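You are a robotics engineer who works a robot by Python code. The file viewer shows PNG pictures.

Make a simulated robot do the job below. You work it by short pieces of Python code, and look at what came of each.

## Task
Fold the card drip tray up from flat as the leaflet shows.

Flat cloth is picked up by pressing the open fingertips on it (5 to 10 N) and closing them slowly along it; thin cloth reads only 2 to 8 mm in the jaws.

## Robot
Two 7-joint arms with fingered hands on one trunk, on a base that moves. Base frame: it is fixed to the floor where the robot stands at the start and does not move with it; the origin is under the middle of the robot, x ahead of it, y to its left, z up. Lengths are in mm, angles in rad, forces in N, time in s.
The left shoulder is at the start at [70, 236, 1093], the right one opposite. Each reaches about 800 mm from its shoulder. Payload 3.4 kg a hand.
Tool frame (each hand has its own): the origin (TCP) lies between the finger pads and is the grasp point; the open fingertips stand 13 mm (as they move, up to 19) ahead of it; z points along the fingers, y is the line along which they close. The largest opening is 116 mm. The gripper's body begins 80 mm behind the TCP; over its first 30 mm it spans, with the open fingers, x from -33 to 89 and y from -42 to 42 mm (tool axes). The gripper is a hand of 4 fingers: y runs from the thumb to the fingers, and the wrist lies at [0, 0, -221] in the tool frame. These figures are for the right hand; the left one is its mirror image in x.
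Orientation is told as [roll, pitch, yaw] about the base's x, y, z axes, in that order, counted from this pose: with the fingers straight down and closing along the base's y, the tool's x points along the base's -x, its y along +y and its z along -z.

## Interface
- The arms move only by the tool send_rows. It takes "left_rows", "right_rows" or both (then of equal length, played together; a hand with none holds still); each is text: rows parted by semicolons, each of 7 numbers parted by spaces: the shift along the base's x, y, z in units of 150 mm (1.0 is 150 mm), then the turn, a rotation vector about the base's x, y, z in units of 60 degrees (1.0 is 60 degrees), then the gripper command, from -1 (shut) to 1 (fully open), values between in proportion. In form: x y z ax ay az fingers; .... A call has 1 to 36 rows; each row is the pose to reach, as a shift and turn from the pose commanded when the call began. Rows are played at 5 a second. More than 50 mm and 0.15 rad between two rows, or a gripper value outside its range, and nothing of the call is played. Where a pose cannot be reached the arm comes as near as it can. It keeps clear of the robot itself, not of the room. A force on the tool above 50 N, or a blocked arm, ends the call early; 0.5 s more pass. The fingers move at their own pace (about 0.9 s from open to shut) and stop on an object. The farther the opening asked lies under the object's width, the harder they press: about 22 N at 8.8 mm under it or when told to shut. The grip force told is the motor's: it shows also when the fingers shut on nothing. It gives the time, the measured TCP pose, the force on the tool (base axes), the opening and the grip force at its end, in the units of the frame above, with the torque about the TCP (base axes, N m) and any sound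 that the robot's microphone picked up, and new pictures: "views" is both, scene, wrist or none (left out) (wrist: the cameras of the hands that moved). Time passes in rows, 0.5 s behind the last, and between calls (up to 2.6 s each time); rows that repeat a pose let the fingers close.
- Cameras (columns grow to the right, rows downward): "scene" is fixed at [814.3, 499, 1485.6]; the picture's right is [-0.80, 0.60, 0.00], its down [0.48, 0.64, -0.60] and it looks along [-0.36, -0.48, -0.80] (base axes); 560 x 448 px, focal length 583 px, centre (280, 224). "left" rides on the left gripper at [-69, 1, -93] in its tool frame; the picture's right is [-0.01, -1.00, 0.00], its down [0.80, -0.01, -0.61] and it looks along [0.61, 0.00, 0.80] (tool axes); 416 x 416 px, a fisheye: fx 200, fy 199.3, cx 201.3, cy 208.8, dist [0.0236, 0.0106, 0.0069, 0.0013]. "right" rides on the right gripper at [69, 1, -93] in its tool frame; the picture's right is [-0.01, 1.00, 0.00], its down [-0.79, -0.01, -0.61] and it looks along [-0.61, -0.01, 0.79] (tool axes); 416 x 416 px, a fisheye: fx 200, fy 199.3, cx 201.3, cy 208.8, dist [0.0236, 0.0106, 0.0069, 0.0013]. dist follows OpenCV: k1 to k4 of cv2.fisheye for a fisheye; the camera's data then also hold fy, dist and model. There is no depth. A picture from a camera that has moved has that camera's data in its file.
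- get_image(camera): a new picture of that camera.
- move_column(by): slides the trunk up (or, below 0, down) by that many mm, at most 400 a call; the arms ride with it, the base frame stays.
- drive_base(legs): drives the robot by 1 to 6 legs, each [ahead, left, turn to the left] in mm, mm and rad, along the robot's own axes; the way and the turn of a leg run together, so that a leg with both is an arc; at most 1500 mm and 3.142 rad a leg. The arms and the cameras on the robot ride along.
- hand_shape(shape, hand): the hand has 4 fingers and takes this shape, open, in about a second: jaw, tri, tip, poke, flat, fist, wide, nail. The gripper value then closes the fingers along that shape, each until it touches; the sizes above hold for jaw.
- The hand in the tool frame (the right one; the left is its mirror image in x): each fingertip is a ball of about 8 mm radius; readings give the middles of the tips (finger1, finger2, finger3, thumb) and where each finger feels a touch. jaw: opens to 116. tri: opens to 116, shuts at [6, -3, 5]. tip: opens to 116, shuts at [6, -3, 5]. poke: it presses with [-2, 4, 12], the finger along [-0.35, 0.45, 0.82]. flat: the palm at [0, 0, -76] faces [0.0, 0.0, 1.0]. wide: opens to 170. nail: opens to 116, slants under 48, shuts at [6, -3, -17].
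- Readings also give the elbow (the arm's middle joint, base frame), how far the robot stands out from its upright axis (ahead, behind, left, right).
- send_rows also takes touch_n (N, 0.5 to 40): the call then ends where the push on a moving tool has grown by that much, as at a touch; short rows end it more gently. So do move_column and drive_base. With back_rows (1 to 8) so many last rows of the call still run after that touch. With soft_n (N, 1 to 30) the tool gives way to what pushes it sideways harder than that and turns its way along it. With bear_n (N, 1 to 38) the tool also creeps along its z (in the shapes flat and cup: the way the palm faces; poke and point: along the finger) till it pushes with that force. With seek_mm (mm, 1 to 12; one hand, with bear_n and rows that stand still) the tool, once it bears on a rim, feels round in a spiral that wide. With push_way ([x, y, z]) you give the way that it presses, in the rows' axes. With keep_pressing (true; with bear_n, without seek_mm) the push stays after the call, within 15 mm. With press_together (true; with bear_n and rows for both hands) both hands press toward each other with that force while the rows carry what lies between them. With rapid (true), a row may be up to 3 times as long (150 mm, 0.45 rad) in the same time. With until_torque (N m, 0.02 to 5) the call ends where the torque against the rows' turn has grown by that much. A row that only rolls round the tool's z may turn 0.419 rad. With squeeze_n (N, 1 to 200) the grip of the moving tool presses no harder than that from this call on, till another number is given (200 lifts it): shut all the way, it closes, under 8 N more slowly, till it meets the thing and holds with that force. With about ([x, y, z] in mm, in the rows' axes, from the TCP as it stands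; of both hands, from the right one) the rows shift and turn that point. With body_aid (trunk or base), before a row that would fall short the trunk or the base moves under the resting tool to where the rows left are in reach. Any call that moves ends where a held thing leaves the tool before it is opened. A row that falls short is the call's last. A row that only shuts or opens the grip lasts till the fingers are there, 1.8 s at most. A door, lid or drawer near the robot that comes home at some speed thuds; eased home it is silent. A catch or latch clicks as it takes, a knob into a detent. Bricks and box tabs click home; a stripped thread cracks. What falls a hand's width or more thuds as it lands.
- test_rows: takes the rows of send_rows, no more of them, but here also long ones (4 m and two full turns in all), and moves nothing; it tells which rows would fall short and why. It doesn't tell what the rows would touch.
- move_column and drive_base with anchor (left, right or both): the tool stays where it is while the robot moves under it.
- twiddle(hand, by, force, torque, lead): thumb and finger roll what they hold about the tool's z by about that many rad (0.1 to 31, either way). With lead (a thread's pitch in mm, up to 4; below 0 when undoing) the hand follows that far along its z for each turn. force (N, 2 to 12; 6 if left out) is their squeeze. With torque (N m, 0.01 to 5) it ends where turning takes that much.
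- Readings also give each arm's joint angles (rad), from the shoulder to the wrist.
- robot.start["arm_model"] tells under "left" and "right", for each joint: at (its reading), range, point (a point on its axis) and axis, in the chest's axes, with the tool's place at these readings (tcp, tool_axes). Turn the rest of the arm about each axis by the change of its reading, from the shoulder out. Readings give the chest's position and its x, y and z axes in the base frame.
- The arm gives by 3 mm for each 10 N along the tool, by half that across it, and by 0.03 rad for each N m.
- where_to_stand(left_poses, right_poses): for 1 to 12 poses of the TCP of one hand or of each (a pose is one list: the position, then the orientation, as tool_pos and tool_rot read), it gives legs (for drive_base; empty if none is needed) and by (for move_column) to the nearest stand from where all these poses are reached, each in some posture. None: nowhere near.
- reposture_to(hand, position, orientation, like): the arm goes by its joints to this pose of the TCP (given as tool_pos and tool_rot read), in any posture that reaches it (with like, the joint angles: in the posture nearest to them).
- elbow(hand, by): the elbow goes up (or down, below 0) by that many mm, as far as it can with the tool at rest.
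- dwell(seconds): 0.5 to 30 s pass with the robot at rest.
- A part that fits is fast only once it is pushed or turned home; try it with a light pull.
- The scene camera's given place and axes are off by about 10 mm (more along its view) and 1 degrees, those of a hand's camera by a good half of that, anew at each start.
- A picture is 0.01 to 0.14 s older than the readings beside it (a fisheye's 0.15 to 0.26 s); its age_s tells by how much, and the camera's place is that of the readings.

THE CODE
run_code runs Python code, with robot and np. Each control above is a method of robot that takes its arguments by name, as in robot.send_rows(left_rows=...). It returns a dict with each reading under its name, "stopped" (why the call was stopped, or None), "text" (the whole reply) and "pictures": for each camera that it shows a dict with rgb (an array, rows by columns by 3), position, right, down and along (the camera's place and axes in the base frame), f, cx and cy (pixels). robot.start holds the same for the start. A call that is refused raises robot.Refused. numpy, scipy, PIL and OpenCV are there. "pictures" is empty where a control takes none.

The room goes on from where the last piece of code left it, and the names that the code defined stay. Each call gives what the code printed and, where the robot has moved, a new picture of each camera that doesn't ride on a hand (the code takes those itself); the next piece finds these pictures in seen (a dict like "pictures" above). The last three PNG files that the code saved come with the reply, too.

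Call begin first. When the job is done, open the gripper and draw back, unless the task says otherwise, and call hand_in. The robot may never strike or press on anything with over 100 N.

Request:
begin()

```text
The code runs in /workdir/runs/start0.
time_s: 0.0
left_tool_pos: [451.6, 318.7, 967.3]
left_tool_rot: [-0.002, 0.001, 0.0]
left_contact_force: [-0.6, -0.5, -0.3]
left_wrist_torque: [-0.02, 0.0, -0.01]
left_finger_gap: 115.9
left_grip_force: 0.0
left_shape: jaw
left_fingertips: [[-19.2, 66.1, 4.9], [19.4, 67.3, 4.5], [18.9, -66.4, 4.7], [-19.3, -65.5, 5.2]]
left_joint angles: [1.241, 1.079, -0.86, 1.82, -1.627, 2.011, -0.895]
left_elbow: [217.1, 467.2, 1062.0]
right_tool_pos: [409.8, -27.1, 1004.3]
right_tool_rot: [-0.001, 0.001, 0.002]
right_contact_force: [0.2, 0.6, 1.2]
right_wrist_torque: [0.02, 0.0, -0.03]
right_finger_gap: 115.7
right_grip_force: 0.0
right_shape: jaw
right_fingertips: [[19.2, 66.5, 4.0], [-18.6, 66.7, 4.2], [-18.8, -65.9, 4.9], [19.0, -65.9, 5.4]]
right_joint angles: [1.538, 0.311, -1.122, 1.731, -1.532, 2.007, 2.993]
right_elbow: [336.7, -294.1, 1097.3]
trunk travel left (down, up): [-600.0, 340.0]
robot x, y, heading: [-1.6, 1.8, -0.002]
stands out: [548.0, 263.0, 542.0, 360.0]
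chest position: [1.9, 1.0, 1092.9]
chest axes: [[1.0, 0.0, -0.0028], [0.0, 1.0, -0.0011], [0.0028, 0.0011, 1.0]]
at 0 s; pictures: scene
```

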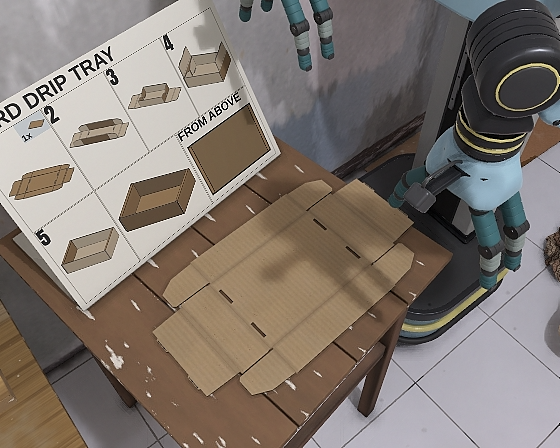

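```python
from PIL import Image
import cv2, json
print(robot.start.keys())
s=robot.start['pictures']['scene']
print({k:v for k,v in s.items() if k!='rgb'})
def save(p,name,scale=2,crop=None):
    im=Image.fromarray(p['rgb'] if isinstance(p,dict) else p)
    if crop: im=im.crop(crop)
    im=im.resize((int(im.width*scale),int(im.height*scale)),Image.LANCZOS)
    im.save(name)
save(s,'scene.png',2.5)
L=robot.get_image(camera='left'); R=robot.get_image(camera='right')
print(L.keys())
print(L['text'])
save(L['pictures']['left'],'l.png',2); save(R['pictures']['right'],'r.png',2)
print({k:v for k,v in L['pictures']['left'].items() if k!='rgb'})
print(robot.start['arm_model'])
```

```text
dict_keys(['stopped', 'text', 'time_s', 'left_tool_pos', 'left_tool_rot', 'left_contact_force', 'left_wrist_torque', 'left_finger_gap', 'left_grip_force', 'left_shape', 'left_fingertips', 'left_joint angles', 'left_elbow', 'right_tool_pos', 'right_tool_rot', 'right_contact_force', 'right_wrist_torque', 'right_finger_gap', 'right_grip_force', 'right_shape', 'right_fingertips', 'right_joint angles', 'right_elbow', 'trunk travel left (down, up)', 'robot x, y, heading', 'stands out', 'chest position', 'chest axes', 'pictures', 'arm_model'])
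{'position': array([ 814.3,  499. , 1485.6]), 'right': array([-0.8,  0.6,  0. ]), 'down': array([ 0.4779,  0.6372, -0.6046]), 'along': array([-0.3627, -0.4837, -0.7965]), 'f': 582.9, 'cx': 280.0, 'cy': 224.0, 'age_s': 0.035}
dict_keys(['stopped', 'text', 'taken', 'pictures'])
taken
{'position': array([ 521.9,  318.3, 1060.3]), 'right': array([ 0.0087, -1.    ,  0.0013]), 'down': array([-0.7933, -0.0061,  0.6088]), 'along': array([-0.6088, -0.0064, -0.7933]), 'f': 200.0, 'cx': 201.3, 'cy': 208.8, 'fy': 199.3, 'dist': array([0.0236, 0.0106, 0.0069, 0.0013]), 'model': 'fisheye', 'age_s': 0.176}
{'left': {'at': [1.24163, 1.07792, -0.86045, 1.82055, -1.62647, 2.00992, -0.89623], 'range': [[-1.15192, 2.96706], [-0.40143, 2.56563], [-2.56563, 2.56563], [0.03491, 2.51327], [-2.86234, 2.86234], [-2.00713, 2.00713], [-3.00197, 3.00197]], 'point': [[66.9, 168.0, 0.5], [66.9, 234.9, 0.5], [103.7, 307.2, -11.8], [213.6, 465.6, -29.1], [300.5, 432.6, 11.1], [445.9, 315.8, 99.4], [446.2, 315.9, 44.4]], 'axis': [[0.0, -1.0, -0.0011], [0.3206, -0.001, 0.9472], [-0.4482, -0.8812, 0.1508], [0.3011, -0.3076, -0.9026], [-0.7048, 0.5658, -0.4279], [0.6246, 0.7809, 0.0039], [-0.0047, -0.0012, 1.0]], 'slides': [False, False, False, False, False, False, False], 'tcp': [447.0, 316.1, -122.0], 'tool_axes': [[-1.0, 0.0, -0.0047], [0.0, 1.0, 0.0012], [0.0047, 0.0012, -1.0]]}, 'right': {'at': [1.53781, 0.31084, -1.12294, 1.73224, -1.53205, 2.00748, 2.99341], 'range': [[-1.15192, 2.96706], [-0.40143, 2.56563], [-2.56563, 2.56563], [0.03491, 2.51327], [-2.86234, 2.86234], [-2.00713, 2.00713], [-3.00197, 3.00197]], 'point': [[66.9, -170.3, 0.1], [66.9, -237.2, 0.0], [145.0, -262.3, -2.4], [335.5, -296.3, 4.3], [376.5, -214.0, 46.6], [403.8, -29.1, 134.2], [404.0, -29.1, 79.2]], 'axis': [[0.0, -1.0, -0.0011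], [-0.0302, 0.0011, -0.9995], [0.9517, -0.3058, -0.0291], [-0.1051, -0.4132, 0.9046], [0.132, 0.8958, 0.4245], [-0.989, 0.1478, -0.0045], [0.0047, 0.001, -1.0]], 'slides': [False, False, False, False, False, False, False], 'tcp': [404.8, -28.9, -87.2], 'tool_axes': [[-1.0, 0.0001, -0.0047], [0.0001, 1.0, 0.001], [0.0047, 0.001, -1.0]]}}
at 0 s; pictures: scene.png, l.png, r.png
```

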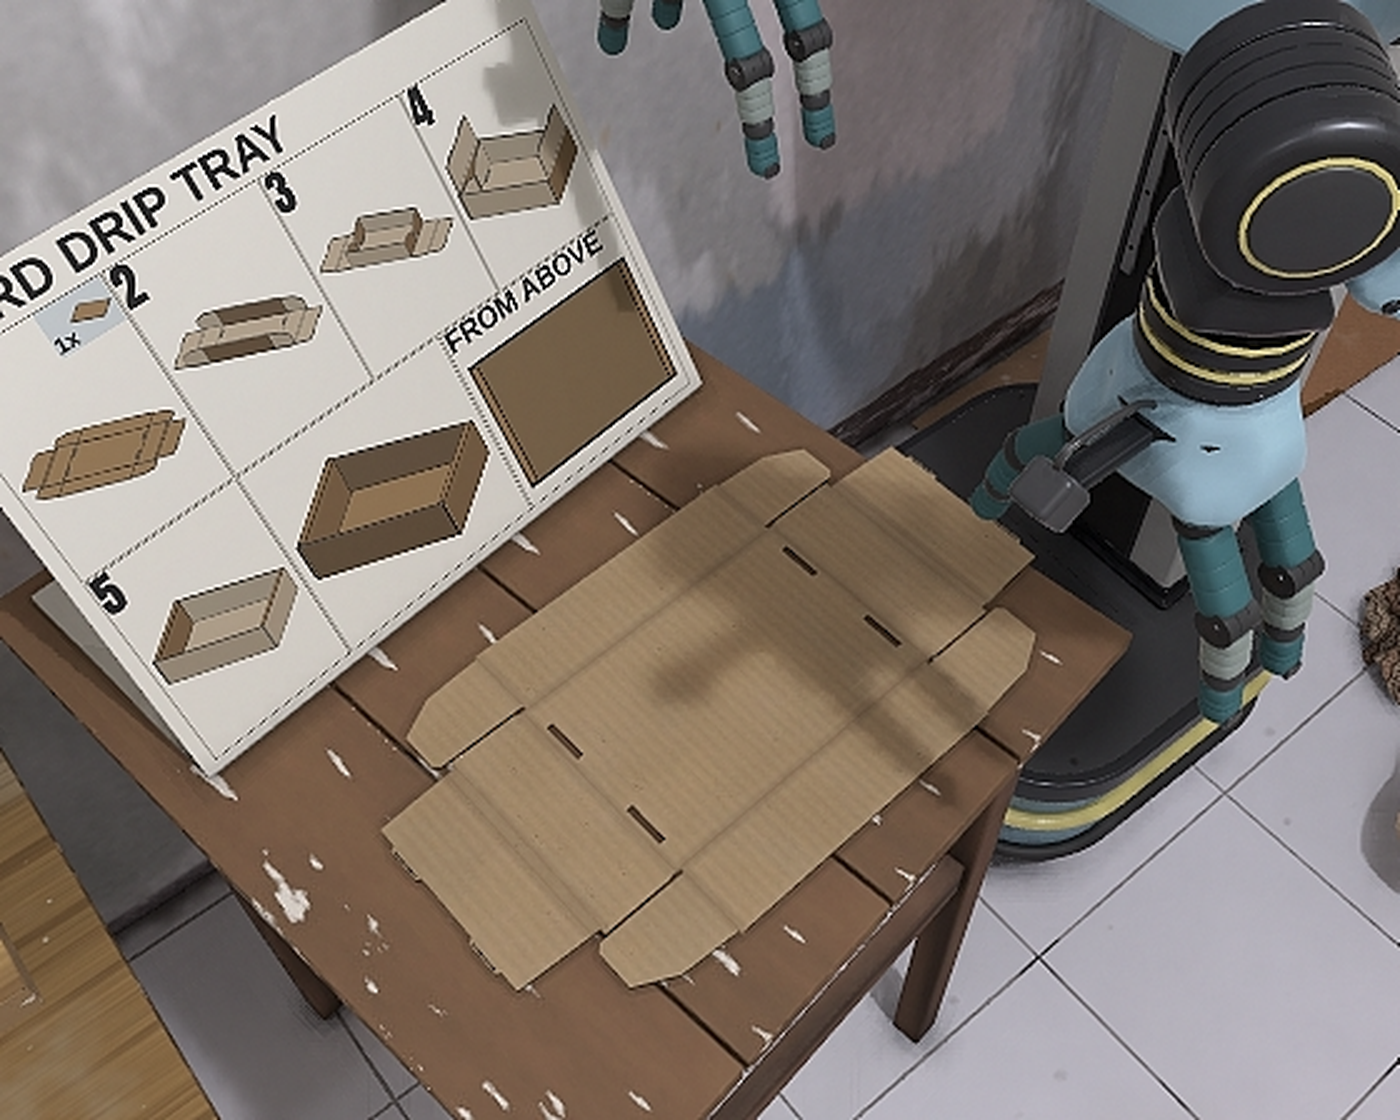

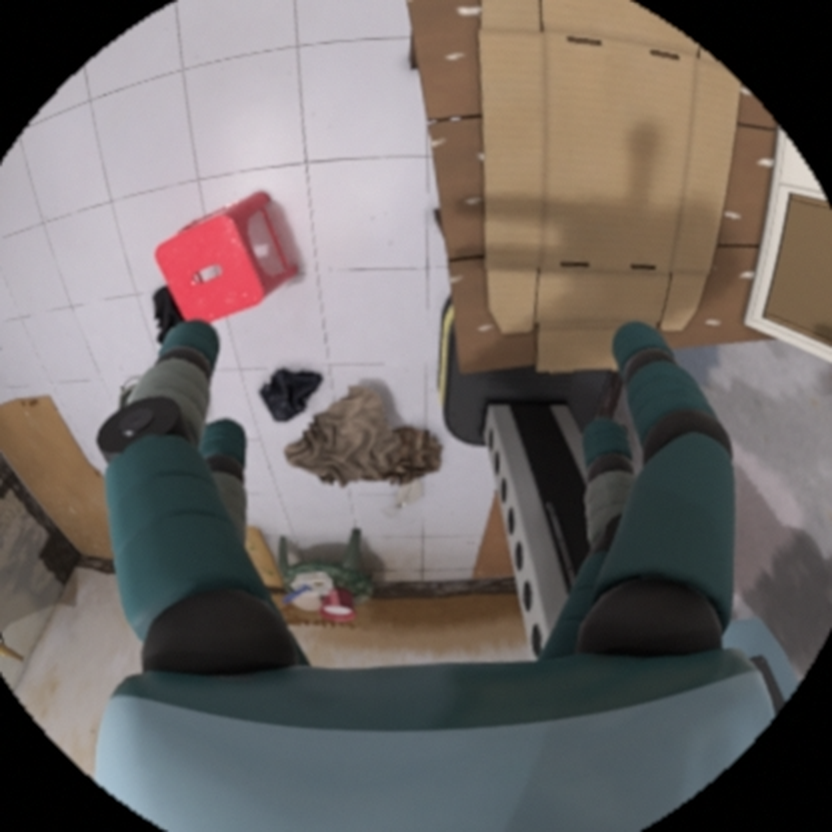

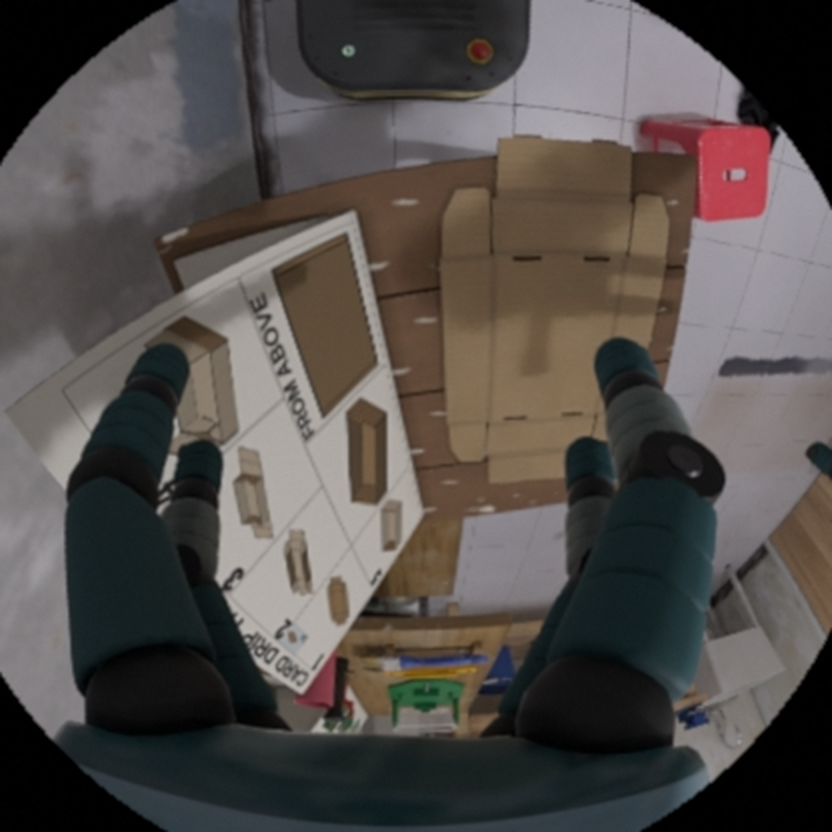

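```python
save(s,'a.png',6,(0,20,260,180))
save(s,'b.png',6,(0,140,240,320))
save(s,'c.png',4.5,(140,165,430,410))
print(np.array(R['pictures']['right']['position']),{k:v for k,v in R['pictures']['right'].items() if k!='rgb'})
```

```text
[ 341.9  -25.1 1096.8] {'position': array([ 341.9,  -25.1, 1096.8]), 'right': array([ 0.0076,  1.    , -0.0012]), 'down': array([ 0.795 , -0.0053,  0.6066]), 'along': array([ 0.6066, -0.0055, -0.795 ]), 'f': 200.0, 'cx': 201.3, 'cy': 208.8, 'fy': 199.3, 'dist': array([0.0236, 0.0106, 0.0069, 0.0013]), 'model': 'fisheye', 'age_s': 0.189}
at 0 s; pictures: a.png, b.png, c.png
```

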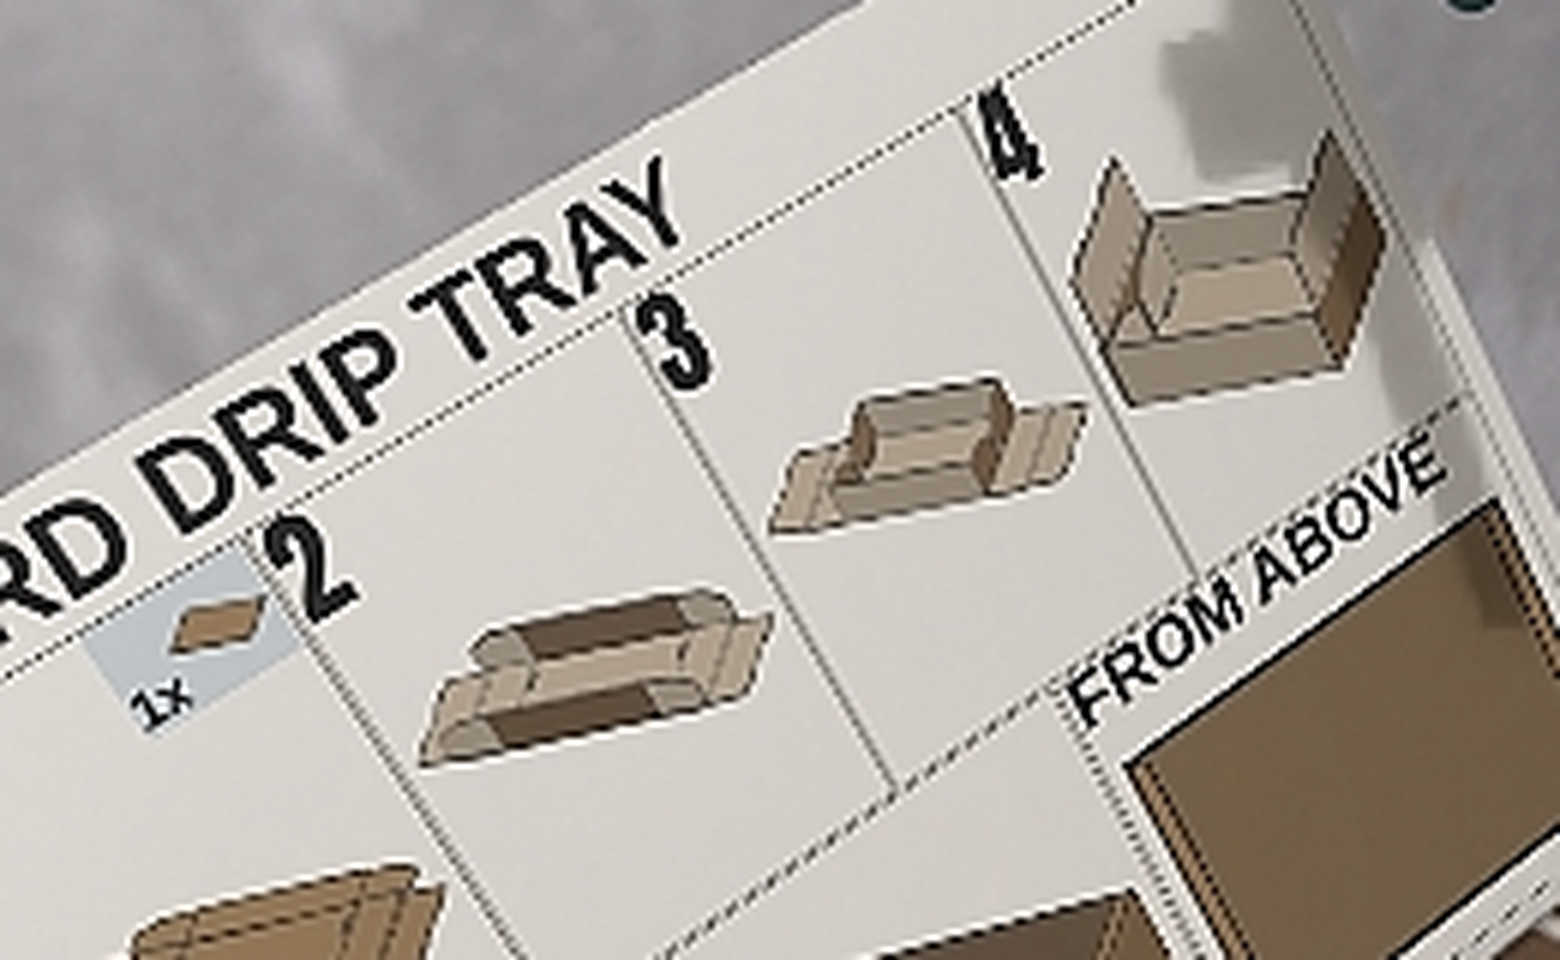

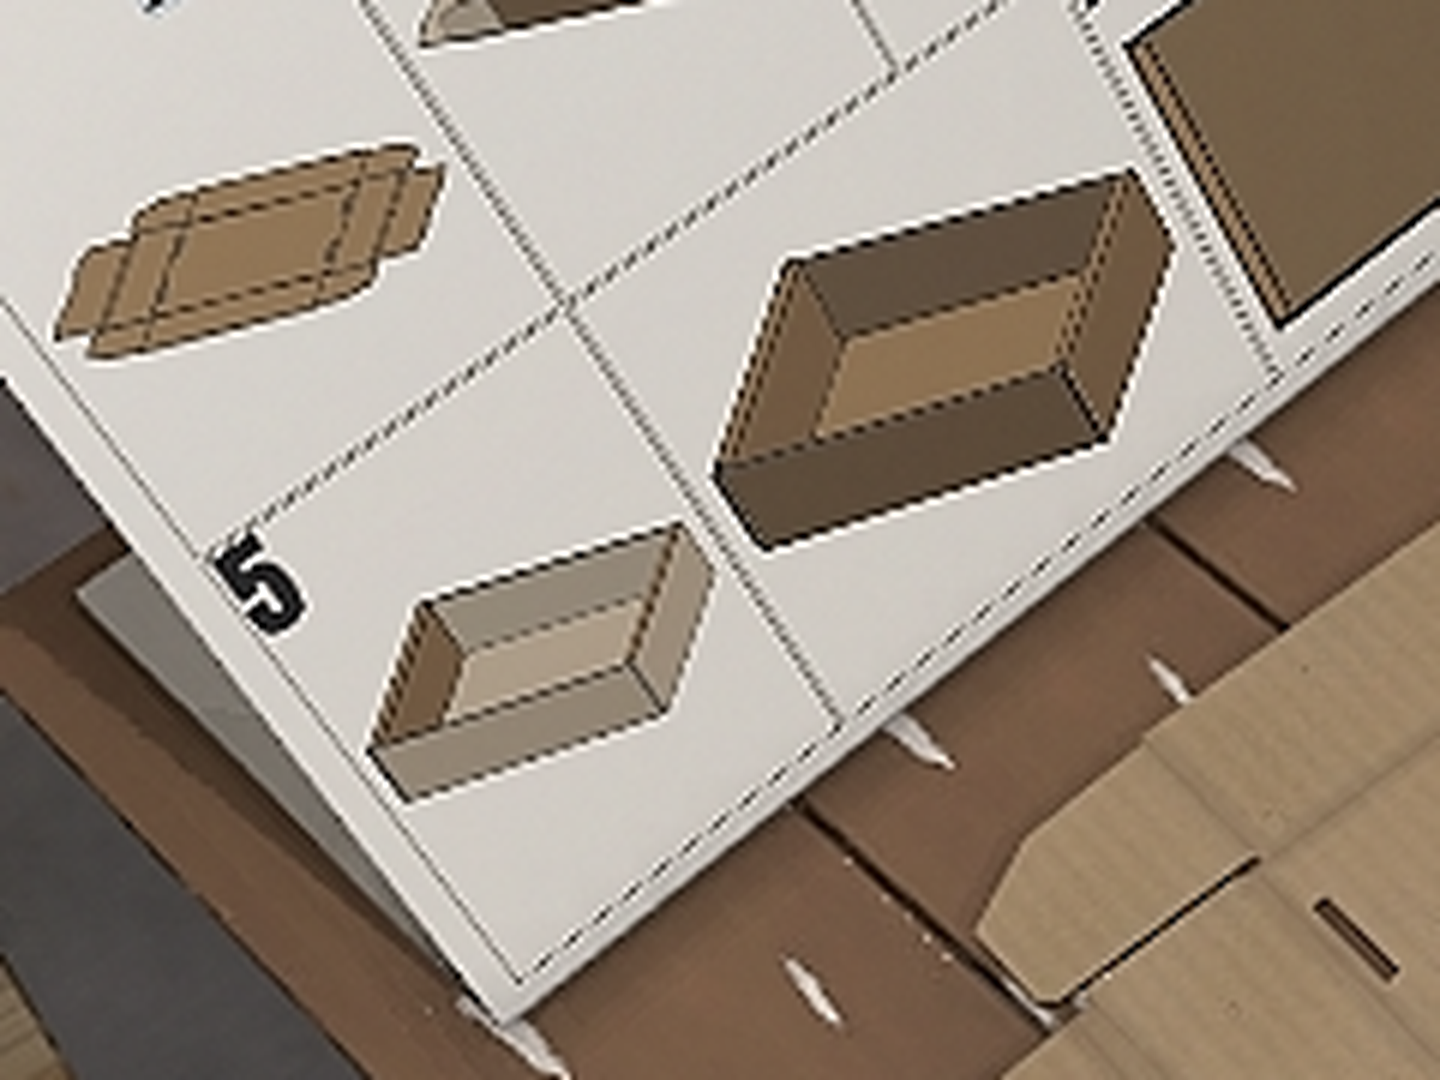

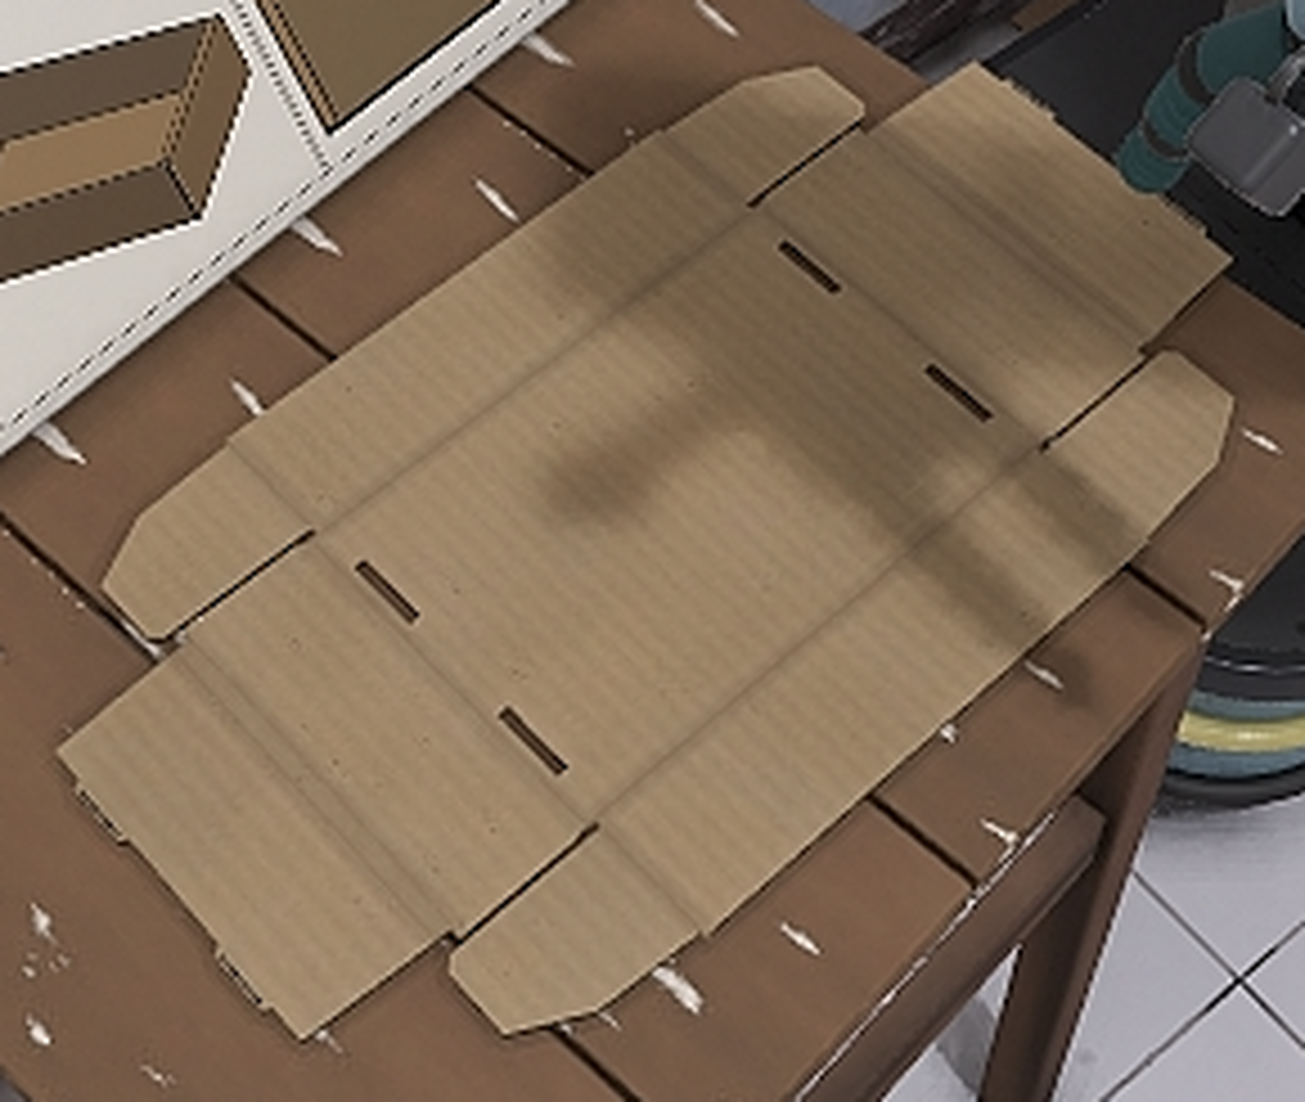

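```python
from scipy.spatial.transform import Rotation as Rot
def ray(c,u,v):
    if c.get('model')=='fisheye':
        x=(u-c['cx'])/c['f']; y=(v-c['cy'])/c['fy']
        td=np.hypot(x,y); t=td; k=c['dist']
        for _ in range(20):
            t=td/(1+k[0]*t**2+k[1]*t**4+k[2]*t**6+k[3]*t**8)
        d=np.array([np.sin(t)*x/max(td,1e-9),np.sin(t)*y/max(td,1e-9),np.cos(t)])
    else:
        d=np.array([(u-c['cx'])/c['f'],(v-c['cy'])/c['f'],1.0])
    w=d[0]*np.array(c['right'])+d[1]*np.array(c['down'])+d[2]*np.array(c['along'])
    return np.array(c['position'],float),w/np.linalg.norm(w)
def proj(c,P):
    P=np.atleast_2d(P).astype(float)-np.array(c['position'])
    x=P@np.array(c['right']);y=P@np.array(c['down']);z=P@np.array(c['along'])
    if c.get('model')=='fisheye':
        r=np.hypot(x,y); t=np.arctan2(r,z); k=c['dist']
        td=t*(1+k[0]*t**2+k[1]*t**4+k[2]*t**6+k[3]*t**8)
        return np.stack([c['cx']+c['f']*td*x/np.maximum(r,1e-9),c['cy']+c['fy']*td*y/np.maximum(r,1e-9)],1)
    return np.stack([c['cx']+c['f']*x/z,c['cy']+c['f']*y/z],1)
def tri(obs):
    A=np.zeros((3,3));b=np.zeros(3)
    rs=[ray(*o) for o in obs]
    for p,d in rs:
        M=np.eye(3)-np.outer(d,d);A+=M;b+=M@p
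    X=np.linalg.solve(A,b)
    return X,[round(float(np.linalg.norm(np.cross(X-p,d))),1) for p,d in rs]
def onz(c,u,v,z):
    p,d=ray(c,u,v); return p+d*(z-p[2])/d[2]
cl=L['pictures']['left']; cr=R['pictures']['right']
def S(u,v): return (s,140+u/4.5-.5,165+v/4.5-.5)
def H(c,u,v,k=2): return (c,u/k-.5,v/k-.5)
pts={'nr':(S(809,267),H(cr,527,259),H(cl,643,267)),'nl':(S(959,392),H(cr,596,259),H(cl,574,264)),'fr':(S(387,592),H(cr,515,417),H(cl,664,54)),'fl':(S(533,740),H(cr,572,414),H(cl,584,41))}
for k,o in pts.items():
    print(k,tri(o),tri(o[1:]))
```

```text
nr (array([434.27205108,  89.89992494, 734.39500273]), [12.9, 2.5, 14.4]) (array([439.73733733,  91.82537142, 718.32595411]), [4.1, 4.1])
nl (array([427.95140499, 161.72902456, 734.54419817]), [13.1, 3.1, 14.6]) (array([433.35643995, 165.1449811 , 718.36384778]), [4.2, 4.2])
fr (array([624.02815936, 106.65286545, 731.47952735]), [9.1, 4.7, 11.8]) (array([634.55090593, 107.62376433, 716.66645948]), [3.6, 3.6])
fl (array([617.18336044, 178.71484883, 734.11855049]), [8.0, 4.9, 10.7]) (array([627.21656965, 181.18731205, 719.64522769]), [2.9, 2.9])
at 0 s; pictures: none, as the robot has not moved
```

```python
def S25(u,v): return (s,u/2.5-.5,v/2.5-.5)
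print('leaf near bottom',tri([S25(703,384),H(cr,356,211)]),onz(*H(cr,356,211),722))
print('leaf far bottom',tri([S25(215,778),H(cr,425,513)]),onz(*H(cr,425,513),722))
print('leaf 4 label',tri([S25(402,92),H(cr,195,520)]))
for n,(u,v) in dict(tnl=(697,155),tnr=(157,243),tl2=(668,395),tfar=(565,504),tfar2=(425,517)).items(): print(n,onz(*H(cr,u,v),722))
for n,(u,v) in dict(tnl=(462,373),tl2=(408,0),tn=(770,340)).items(): print(n,onz(*H(cl,u,v),722))
R0=np.diag([-1.,1,-1])
def Rm(rpy): return Rot.from_euler('xyz',rpy).as_matrix()@R0
def rpy(M): return Rot.from_matrix(M@R0.T).as_euler('xyz')
st=robot.start
last=dict(st)
cmd={h:[np.array(st[h+'_tool_pos'],float),Rm(st[h+'_tool_rot']),1.0] for h in ('left','right')}
def meas(h): return np.array(last[h+'_tool_pos'],float),Rm(last[h+'_tool_rot'])
def upd(r):
    global last
    if 'left_tool_pos' in r: last=r
    return r
def show(r=None,hs=('left','right')):
    r=r or last
    for h in hs:
        print(h,'pos',r[h+'_tool_pos'],'rot',r[h+'_tool_rot'],'F',r[h+'_contact_force'],'gap',r[h+'_finger_gap'],'grip',r[h+'_grip_force'])
    ex=[l for l in r['text'].split('\n') if any(w in l.lower() for w in ('sound','touch','stop','short','click','heard'))]
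    print('t',r['time_s'],'stopped',r['stopped'],ex)
def interp(p0,M0,g0,wps,step,astep):
    out=[]
    for w in wps:
        p1=np.array(w[0],float) if w[0] is not None else p0; M1=w[1] if w[1] is not None else M0; g1=w[2] if len(w)>2 and w[2] is not None else g0
        rv=Rot.from_matrix(M1@M0.T).as_rotvec()
        n=max(1,int(np.ceil(np.linalg.norm(p1-p0)/step-1e-6)),int(np.ceil(np.linalg.norm(rv)/astep-1e-6)))
        if len(w)>3: n=max(n,w[3])
        for i in range(1,n+1):
            t=i/n; out.append((p0+(p1-p0)*t,Rot.from_rotvec(rv*t).as_matrix()@M0,g0+(g1-g0)*t))
        p0,M0,g0=p1,M1,g1
    return out
def rowtxt(h,seq):
    p0,M0,_=cmd[h]
    return '; '.join(' '.join('%.5f'%x for x in [*((p-p0)/150),*(Rot.from_matrix(M@M0.T).as_rotvec()/(np.pi/3)),g]) for p,M,g in seq)
def play(seqs,**kw):
    n=max(len(v) for v in seqs.values())
    seqs={h:v+[v[-1]]*(n-len(v)) for h,v in seqs.items()}
    for i in range(0,n,36):
        ch={h:v[i:i+36] for h,v in seqs.items()}
        r=upd(robot.send_rows(**{h+'_rows':rowtxt(h,v) for h,v in ch.items()},**kw))
        for h,v in ch.items():
            if r['stopped'] or 'bear_n' in kw or 'soft_n' in kw:
                p,M=meas(h); cmd[h]=[p,M if (r['stopped'] and np.linalg.norm(Rot.from_matrix(M@v[-1][1].T).as_rotvec())>0.02) else v[-1][1],v[-1][2]]
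            else: cmd[h]=[v[-1][0].copy(),v[-1][1].copy(),v[-1][2]]
        if r['stopped']: print('STOPPED',r['stopped']); break
    return r
def go(left=None,right=None,step=30,astep=0.12,**kw):
    seqs={h:interp(*cmd[h],w,step,astep) for h,w in (('left',left),('right',right)) if w}
    return play(seqs,**kw)
def test(left=None,right=None):
    seqs={h:interp(*cmd[h],w,150,0.45) for h,w in (('left',left),('right',right)) if w}
    return robot.test_rows(**{h+'_rows':rowtxt(h,v) for h,v in seqs.items()})['text']
def pic(c): return robot.get_image(camera=c)['pictures'][c]
views=[]
def view(h):
    p=pic(h); views.append((h,p,meas(h))); return p
views.append(('left',cl,meas('left'))); views.append(('right',cr,meas('right')))
print(test(left=[([520,200,880],Rm([0,-0.5,0]))]))
print(test(left=[([520,200,880],Rm([0,0,0]))]))
print(test(left=[([620,200,880],Rm([0,0,0]))]))
print(test(right=[([500,100,880],Rm([0,0,0]))]))
```

```text
leaf near bottom (array([387.9005267 , -65.71195082, 755.88058523]), [1.2, 1.2]) [391.57842874 -68.78282705 722.        ]
leaf far bottom (array([7.92543617e+02, 3.84236350e-01, 7.32376561e+02]), [1.8, 1.8]) [803.40020935   2.46836087 722.        ]
leaf 4 label (array([ 521.24754187, -161.41456474,  976.16697512]), [16.2, 16.2])
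tnl [304.98867285 261.1709981  722.        ]
tnr [ 400.49324535 -277.10117494  722.        ]
tl2 [591.56803026 315.21455383 722.        ]
tfar [794.02619263 217.36572447 722.        ]
tfar2 [812.94536348   2.76059989 722.        ]
tnl [319.82856565 258.25342952 722.        ]
tl2 [646.19225638 315.73428148 722.        ]
tn [ 386.1117489  -127.13626919  722.        ]
every row is in reach
left fingertips at the last pose, as now bent (base frame): [[539.0, 264.0, 886.0], [505.0, 264.0, 868.0], [506.0, 132.0, 868.0], [539.0, 132.0, 886.0]]
every row is in reach
left fingertips at the last pose, as now bent (base frame): [[539.0, 264.0, 877.0], [501.0, 264.0, 877.0], [501.0, 132.0, 876.0], [539.0, 132.0, 876.0]]
every row is in reach
left fingertips at the last pose, as now bent (base frame): [[639.0, 264.0, 877.0], [601.0, 264.0, 877.0], [601.0, 132.0, 876.0], [639.0, 132.0, 876.0]]
every row is in reach
right fingertips at the last pose, as now bent (base frame): [[481.0, 165.0, 875.0], [519.0, 165.0, 875.0], [518.0, 33.0, 875.0], [480.0, 33.0, 875.0]]
at 0 s; pictures: scene
```

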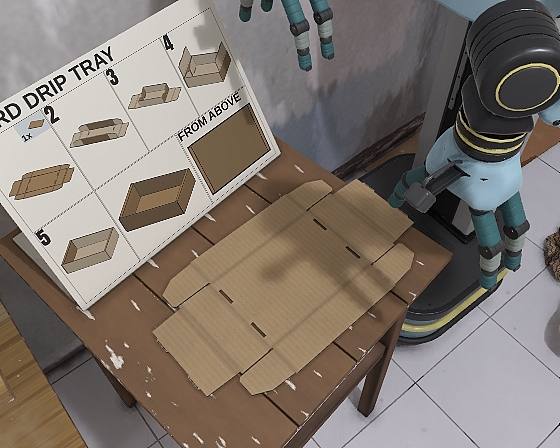

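```python
r=go(left=[([540,190,900],Rm([0,0,0]))]); show(); robot.dwell(seconds=0.5); p=view('left'); save(p,'a.png',2.5)
r=go(left=[([660,160,840],Rm([0,0,0]))]); show(); robot.dwell(seconds=0.5); p=view('left'); save(p,'b.png',2.5)
r=go(left=[([470,150,810],Rm([0,0,0]))]); show(); robot.dwell(seconds=0.5); p=view('left'); save(p,'c.png',2.5)
print(last['text'])
```

```text
left pos [539.7, 188.1, 901.1] rot [0.003, -0.001, -0.001] F [-0.1, 0.1, -0.5] gap 115.9 grip 0.1
right pos [411.0, -27.0, 1003.6] rot [-0.001, 0.001, 0.002] F [-0.4, -0.1, 0.5] gap 115.7 grip 0.0
t 2.2 stopped None []
left pos [647.9, 161.4, 847.4] rot [0.003, -0.002, -0.001] F [0.4, 0.7, 0.3] gap 115.9 grip 0.0
right pos [411.3, -28.1, 1002.7] rot [-0.001, 0.001, 0.002] F [-0.6, 0.8, -0.2] gap 115.7 grip 0.1
t 4.7 stopped None ['left hand out of reach, approached as far as the arm can: row 5 (row 5: the arm is stretched; short by 16.0 mm and 0.0 rad)']
left pos [454.7, 152.7, 819.0] rot [0.001, -0.006, 0.0] F [-0.4, -0.3, 0.4] gap 115.9 grip 0.0
right pos [411.6, -27.6, 1002.8] rot [-0.001, 0.001, 0.002] F [-0.3, 0.0, -1.0] gap 115.7 grip 0.0
t 7.5 stopped None []
time_s: 7.5
left_tool_pos: [454.7, 152.7, 819.0]
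left_tool_rot: [0.001, -0.006, 0.0]
left_contact_force: [-0.4, -0.3, 0.4]
left_wrist_torque: [-0.01, 0.03, -0.01]
left_finger_gap: 115.9
left_grip_force: 0.0
left_shape: jaw
left_fingertips: [[-19.2, 66.1, 4.9], [19.4, 67.3, 4.5], [18.9, -66.4, 4.7], [-19.3, -65.5, 5.2]]
left_joint angles: [1.199, 0.747, -1.311, 1.845, -1.838, 1.642, -0.518]
left_elbow: [274.6, 400.5, 1027.5]
right_tool_pos: [411.6, -27.6, 1002.8]
right_tool_rot: [-0.001, 0.001, 0.002]
right_contact_force: [-0.3, 0.0, -1.0]
right_wrist_torque: [0.0, 0.0, -0.01]
right_finger_gap: 115.7
right_grip_force: 0.0
right_shape: jaw
right_fingertips: [[19.2, 66.5, 4.0], [-18.6, 66.7, 4.2], [-18.8, -65.9, 4.9], [19.0, -65.9, 5.4]]
right_joint angles: [1.525, 0.314, -1.131, 1.74, -1.541, 1.998, 2.993]
right_elbow: [335.7, -296.3, 1097.6]
left joints allow a turn about the tool's z of: [2.443, -3.665]
trunk travel left (down, up): [-605.0, 335.0]
robot x, y, heading: [-1.6, 1.8, -0.002]
stands out: [550.0, 263.0, 471.0, 362.0]
chest position: [3.4, -0.0, 1099.9]
chest axes: [[1.0, 0.0, -0.0031], [0.0, 1.0, -0.0005], [0.0031, 0.0005, 1.0]]
at 8 s; pictures: scene, a.png, b.png, c.png
```

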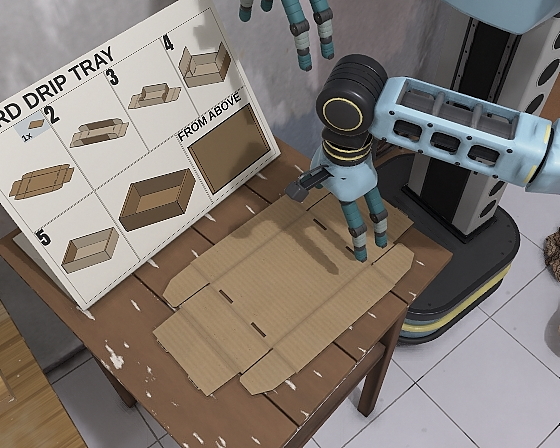

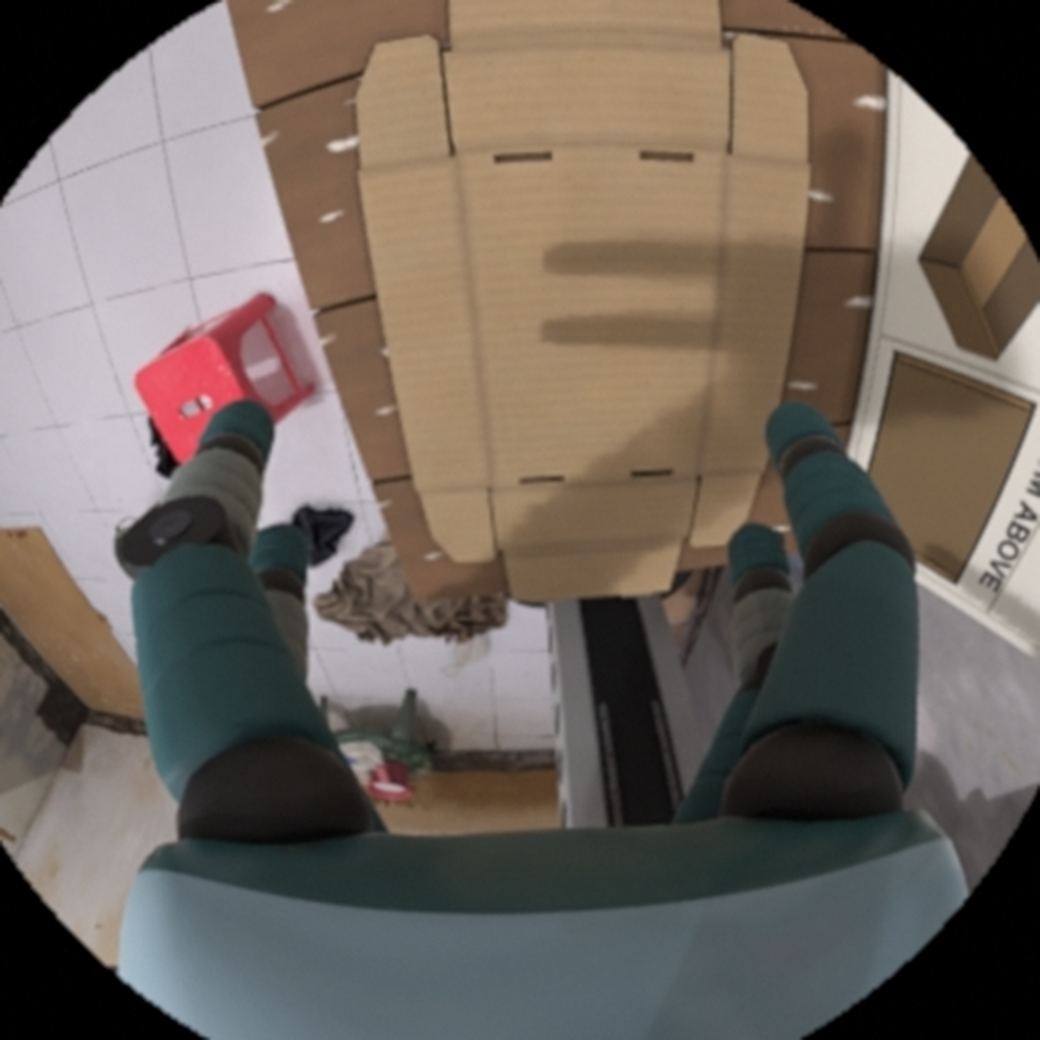

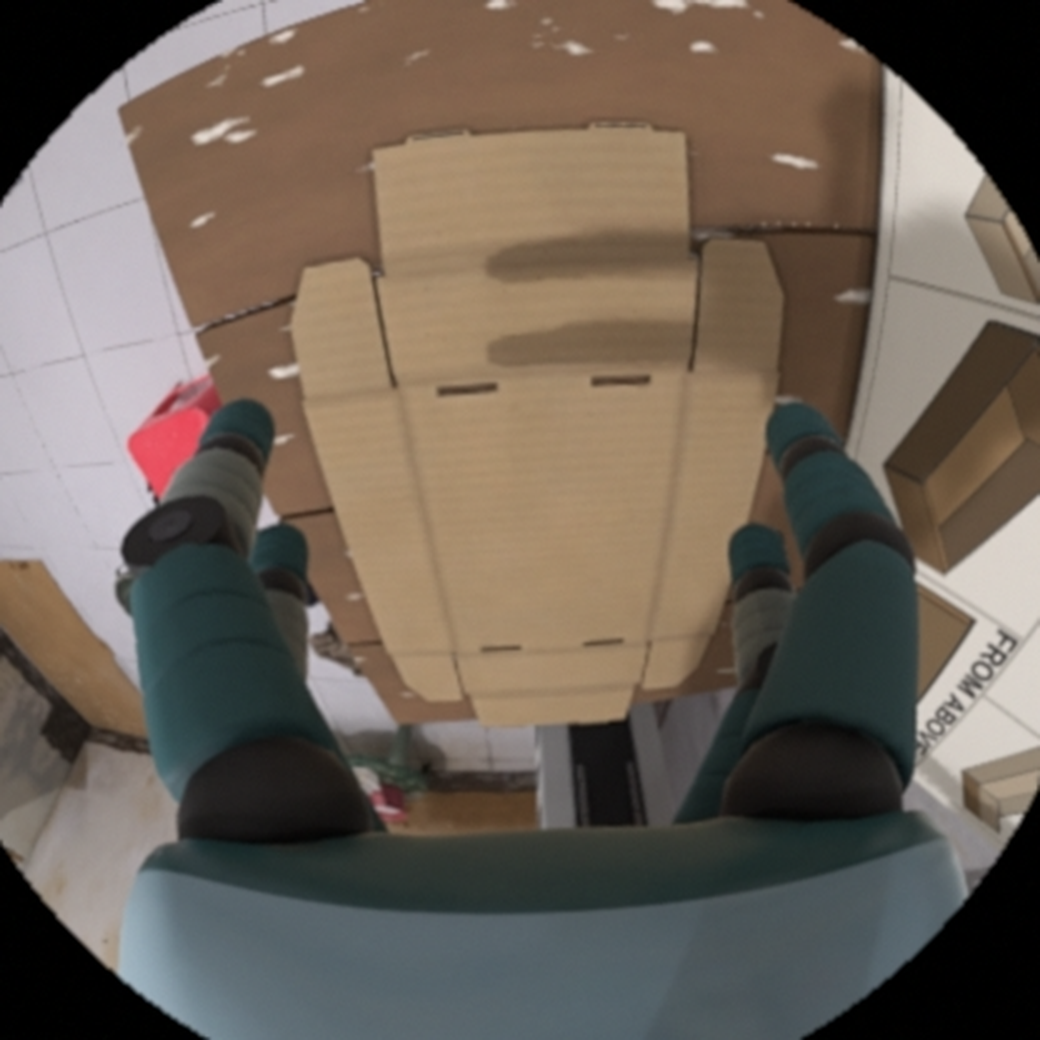

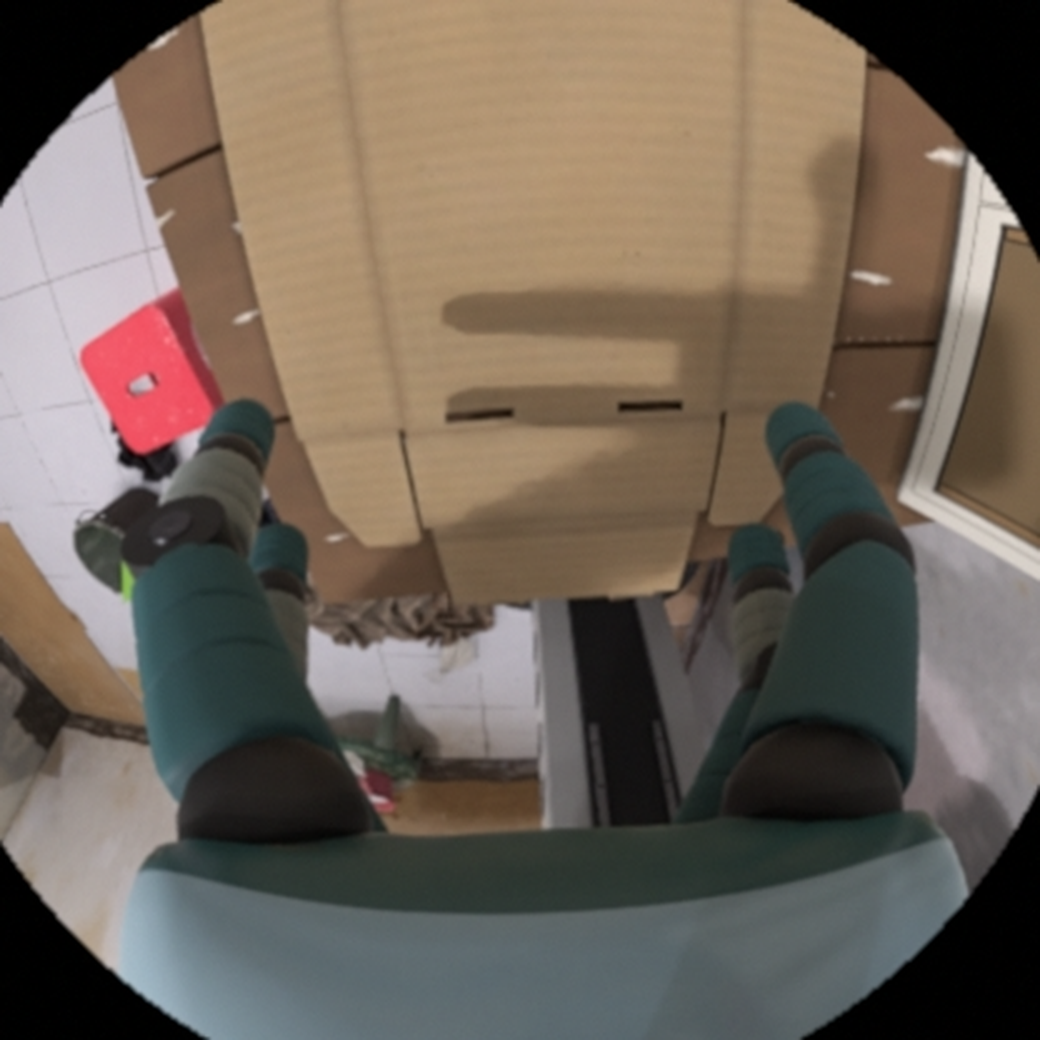

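```python
def sync(h=None):
    for k in ([h] if h else ['left','right']):
        p,M=meas(k); cmd[k][0]=p; cmd[k][1]=M
def play(seqs,**kw):
    n=max(len(v) for v in seqs.values())
    seqs={h:v+[v[-1]]*(n-len(v)) for h,v in seqs.items()}
    for i in range(0,n,36):
        ch={h:v[i:i+36] for h,v in seqs.items()}
        r=upd(robot.send_rows(**{h+'_rows':rowtxt(h,v) for h,v in ch.items()},**kw))
        short='out of reach' in r['text'] or 'short by' in r['text']
        for h,v in ch.items():
            if r['stopped'] or short or 'bear_n' in kw or 'soft_n' in kw:
                p,M=meas(h); cmd[h]=[p,M if np.linalg.norm(Rot.from_matrix(M@v[-1][1].T).as_rotvec())>0.015 else v[-1][1],v[-1][2]]
            else: cmd[h]=[v[-1][0].copy(),v[-1][1].copy(),v[-1][2]]
        if short: print('SHORT',[l for l in r['text'].split('\n') if 'short' in l]); break
        if r['stopped']: print('STOPPED',r['stopped']); break
    return r
sync()
go(left=[([520,150,800],Rm([0,0,0]),-1+2*20/116,5)]); show(hs=['left'])
go(left=[([520,150,755],None)]); show(hs=['left'])
go(left=[([520,150,720],None)],step=2,touch_n=2); print(last['text'])
```

```text
left pos [520.0, 149.4, 799.2] rot [0.001, 0.003, 0.0] F [0.7, 0.4, 0.2] gap 23.5 grip 1.2
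t 9.6 stopped None []
left pos [519.0, 149.1, 753.2] rot [0.003, 0.006, -0.002] F [-0.2, 0.4, 0.0] gap 18.6 grip 0.1
t 10.6 stopped None []
STOPPED stopped in row 12 (left hand): the force on the tool changed by as much as was asked; the commanded pose now lies on the row's line, as far along as the tool got
time_s: 13.5
left_tool_pos: [519.8, 149.1, 735.5]
left_tool_rot: [0.001, 0.006, -0.002]
left_contact_force: [-0.6, 0.0, -0.3]
left_wrist_torque: [0.04, 0.02, 0.02]
left_finger_gap: 18.6
left_grip_force: 0.0
left_shape: jaw
left_fingertips: [[-19.1, 17.5, 4.5], [18.8, 18.1, 5.3], [19.3, -18.2, 5.0], [-18.3, -18.8, 5.0]]
left_joint angles: [1.138, 0.546, -1.384, 1.403, -1.925, 1.468, -0.731]
left_elbow: [298.0, 351.8, 999.9]
right_tool_pos: [410.6, -27.9, 1003.2]
right_tool_rot: [-0.001, 0.001, 0.002]
right_contact_force: [-0.2, 0.1, -0.4]
right_wrist_torque: [-0.01, -0.02, 0.04]
right_finger_gap: 115.7
right_grip_force: 0.1
right_shape: jaw
right_fingertips: [[19.2, 66.5, 4.0], [-18.6, 66.7, 4.2], [-18.8, -65.9, 4.9], [19.0, -65.9, 5.4]]
right_joint angles: [1.527, 0.314, -1.131, 1.742, -1.541, 1.998, 2.995]
right_elbow: [335.7, -296.3, 1097.6]
left joints allow a turn about the tool's z of: [2.269, -4.189]
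trunk travel left (down, up): [-606.0, 334.0]
robot x, y, heading: [-1.6, 1.8, -0.002]
stands out: [616.0, 263.0, 425.0, 362.0]
chest position: [3.6, -0.1, 1099.8]
chest axes: [[1.0, 0.0, -0.0033], [0.0, 1.0, -0.0005], [0.0033, 0.0005, 1.0]]
stopped in row 12 (left hand): the force on the tool changed by as much as was asked; the commanded pose now lies on the row's line, as far along as the tool got
at 14 s; pictures: scene
```

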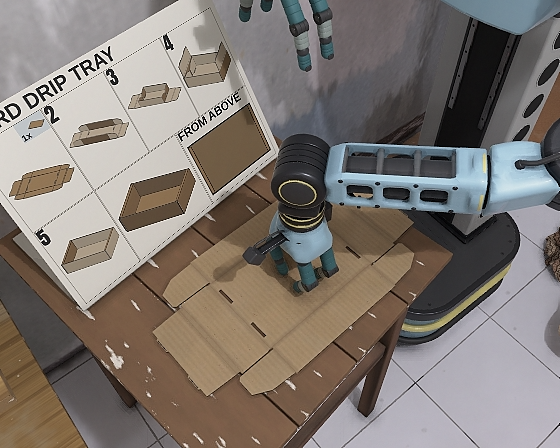

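```python
for z in [735,734,733,732,731]:
    r=go(left=[([520,150,z],None,None,1),([520,150,z],None,None,3)])
    print(z,r['left_tool_pos'],r['left_contact_force'],[ (k,v) for k,v in r.items() if 'touch' in k or 'feel' in k], r['left_fingertips'])
    if r['left_contact_force'][2]>5: break
save(pic('left'),'a.png',2.5)
go(left=[([520,150,780],None)])
```

```text
735 [521.8, 149.5, 735.3] [0.2, 0.2, 1.3] [('left_touch', [[-21.0, 20.3, 13.7], None, None, None])] [[-19.1, 17.5, 4.5], [18.8, 18.1, 5.3], [19.3, -18.2, 5.0], [-18.3, -18.8, 5.0]]
734 [521.9, 149.6, 735.1] [-1.4, 0.7, 3.2] [('left_touch', [[-20.6, 19.1, 14.3], [16.8, 20.0, 13.9], None, None])] [[-19.1, 17.5, 4.5], [18.8, 18.1, 5.3], [19.3, -18.2, 5.0], [-18.7, -18.4, 5.3]]
733 [521.7, 149.5, 734.8] [0.9, -0.3, 3.9] [('left_touch', [[-20.0, 18.8, 13.6], [15.8, 19.2, 14.2], None, [-20.0, -19.2, 14.0]])] [[-18.7, 18.2, 4.3], [19.0, 17.4, 4.4], [18.4, -17.5, 4.3], [-18.8, -17.0, 3.9]]
732 [521.8, 149.7, 735.1] [-1.2, -0.7, 6.8] [('left_touch', [[-19.1, 18.9, 13.9], None, None, [-19.0, -19.7, 13.3]])] [[-19.1, 18.5, 5.0], [18.9, 18.2, 5.4], [18.4, -17.5, 4.3], [-19.3, -17.7, 5.0]]
at 19 s; pictures: scene, a.png
```

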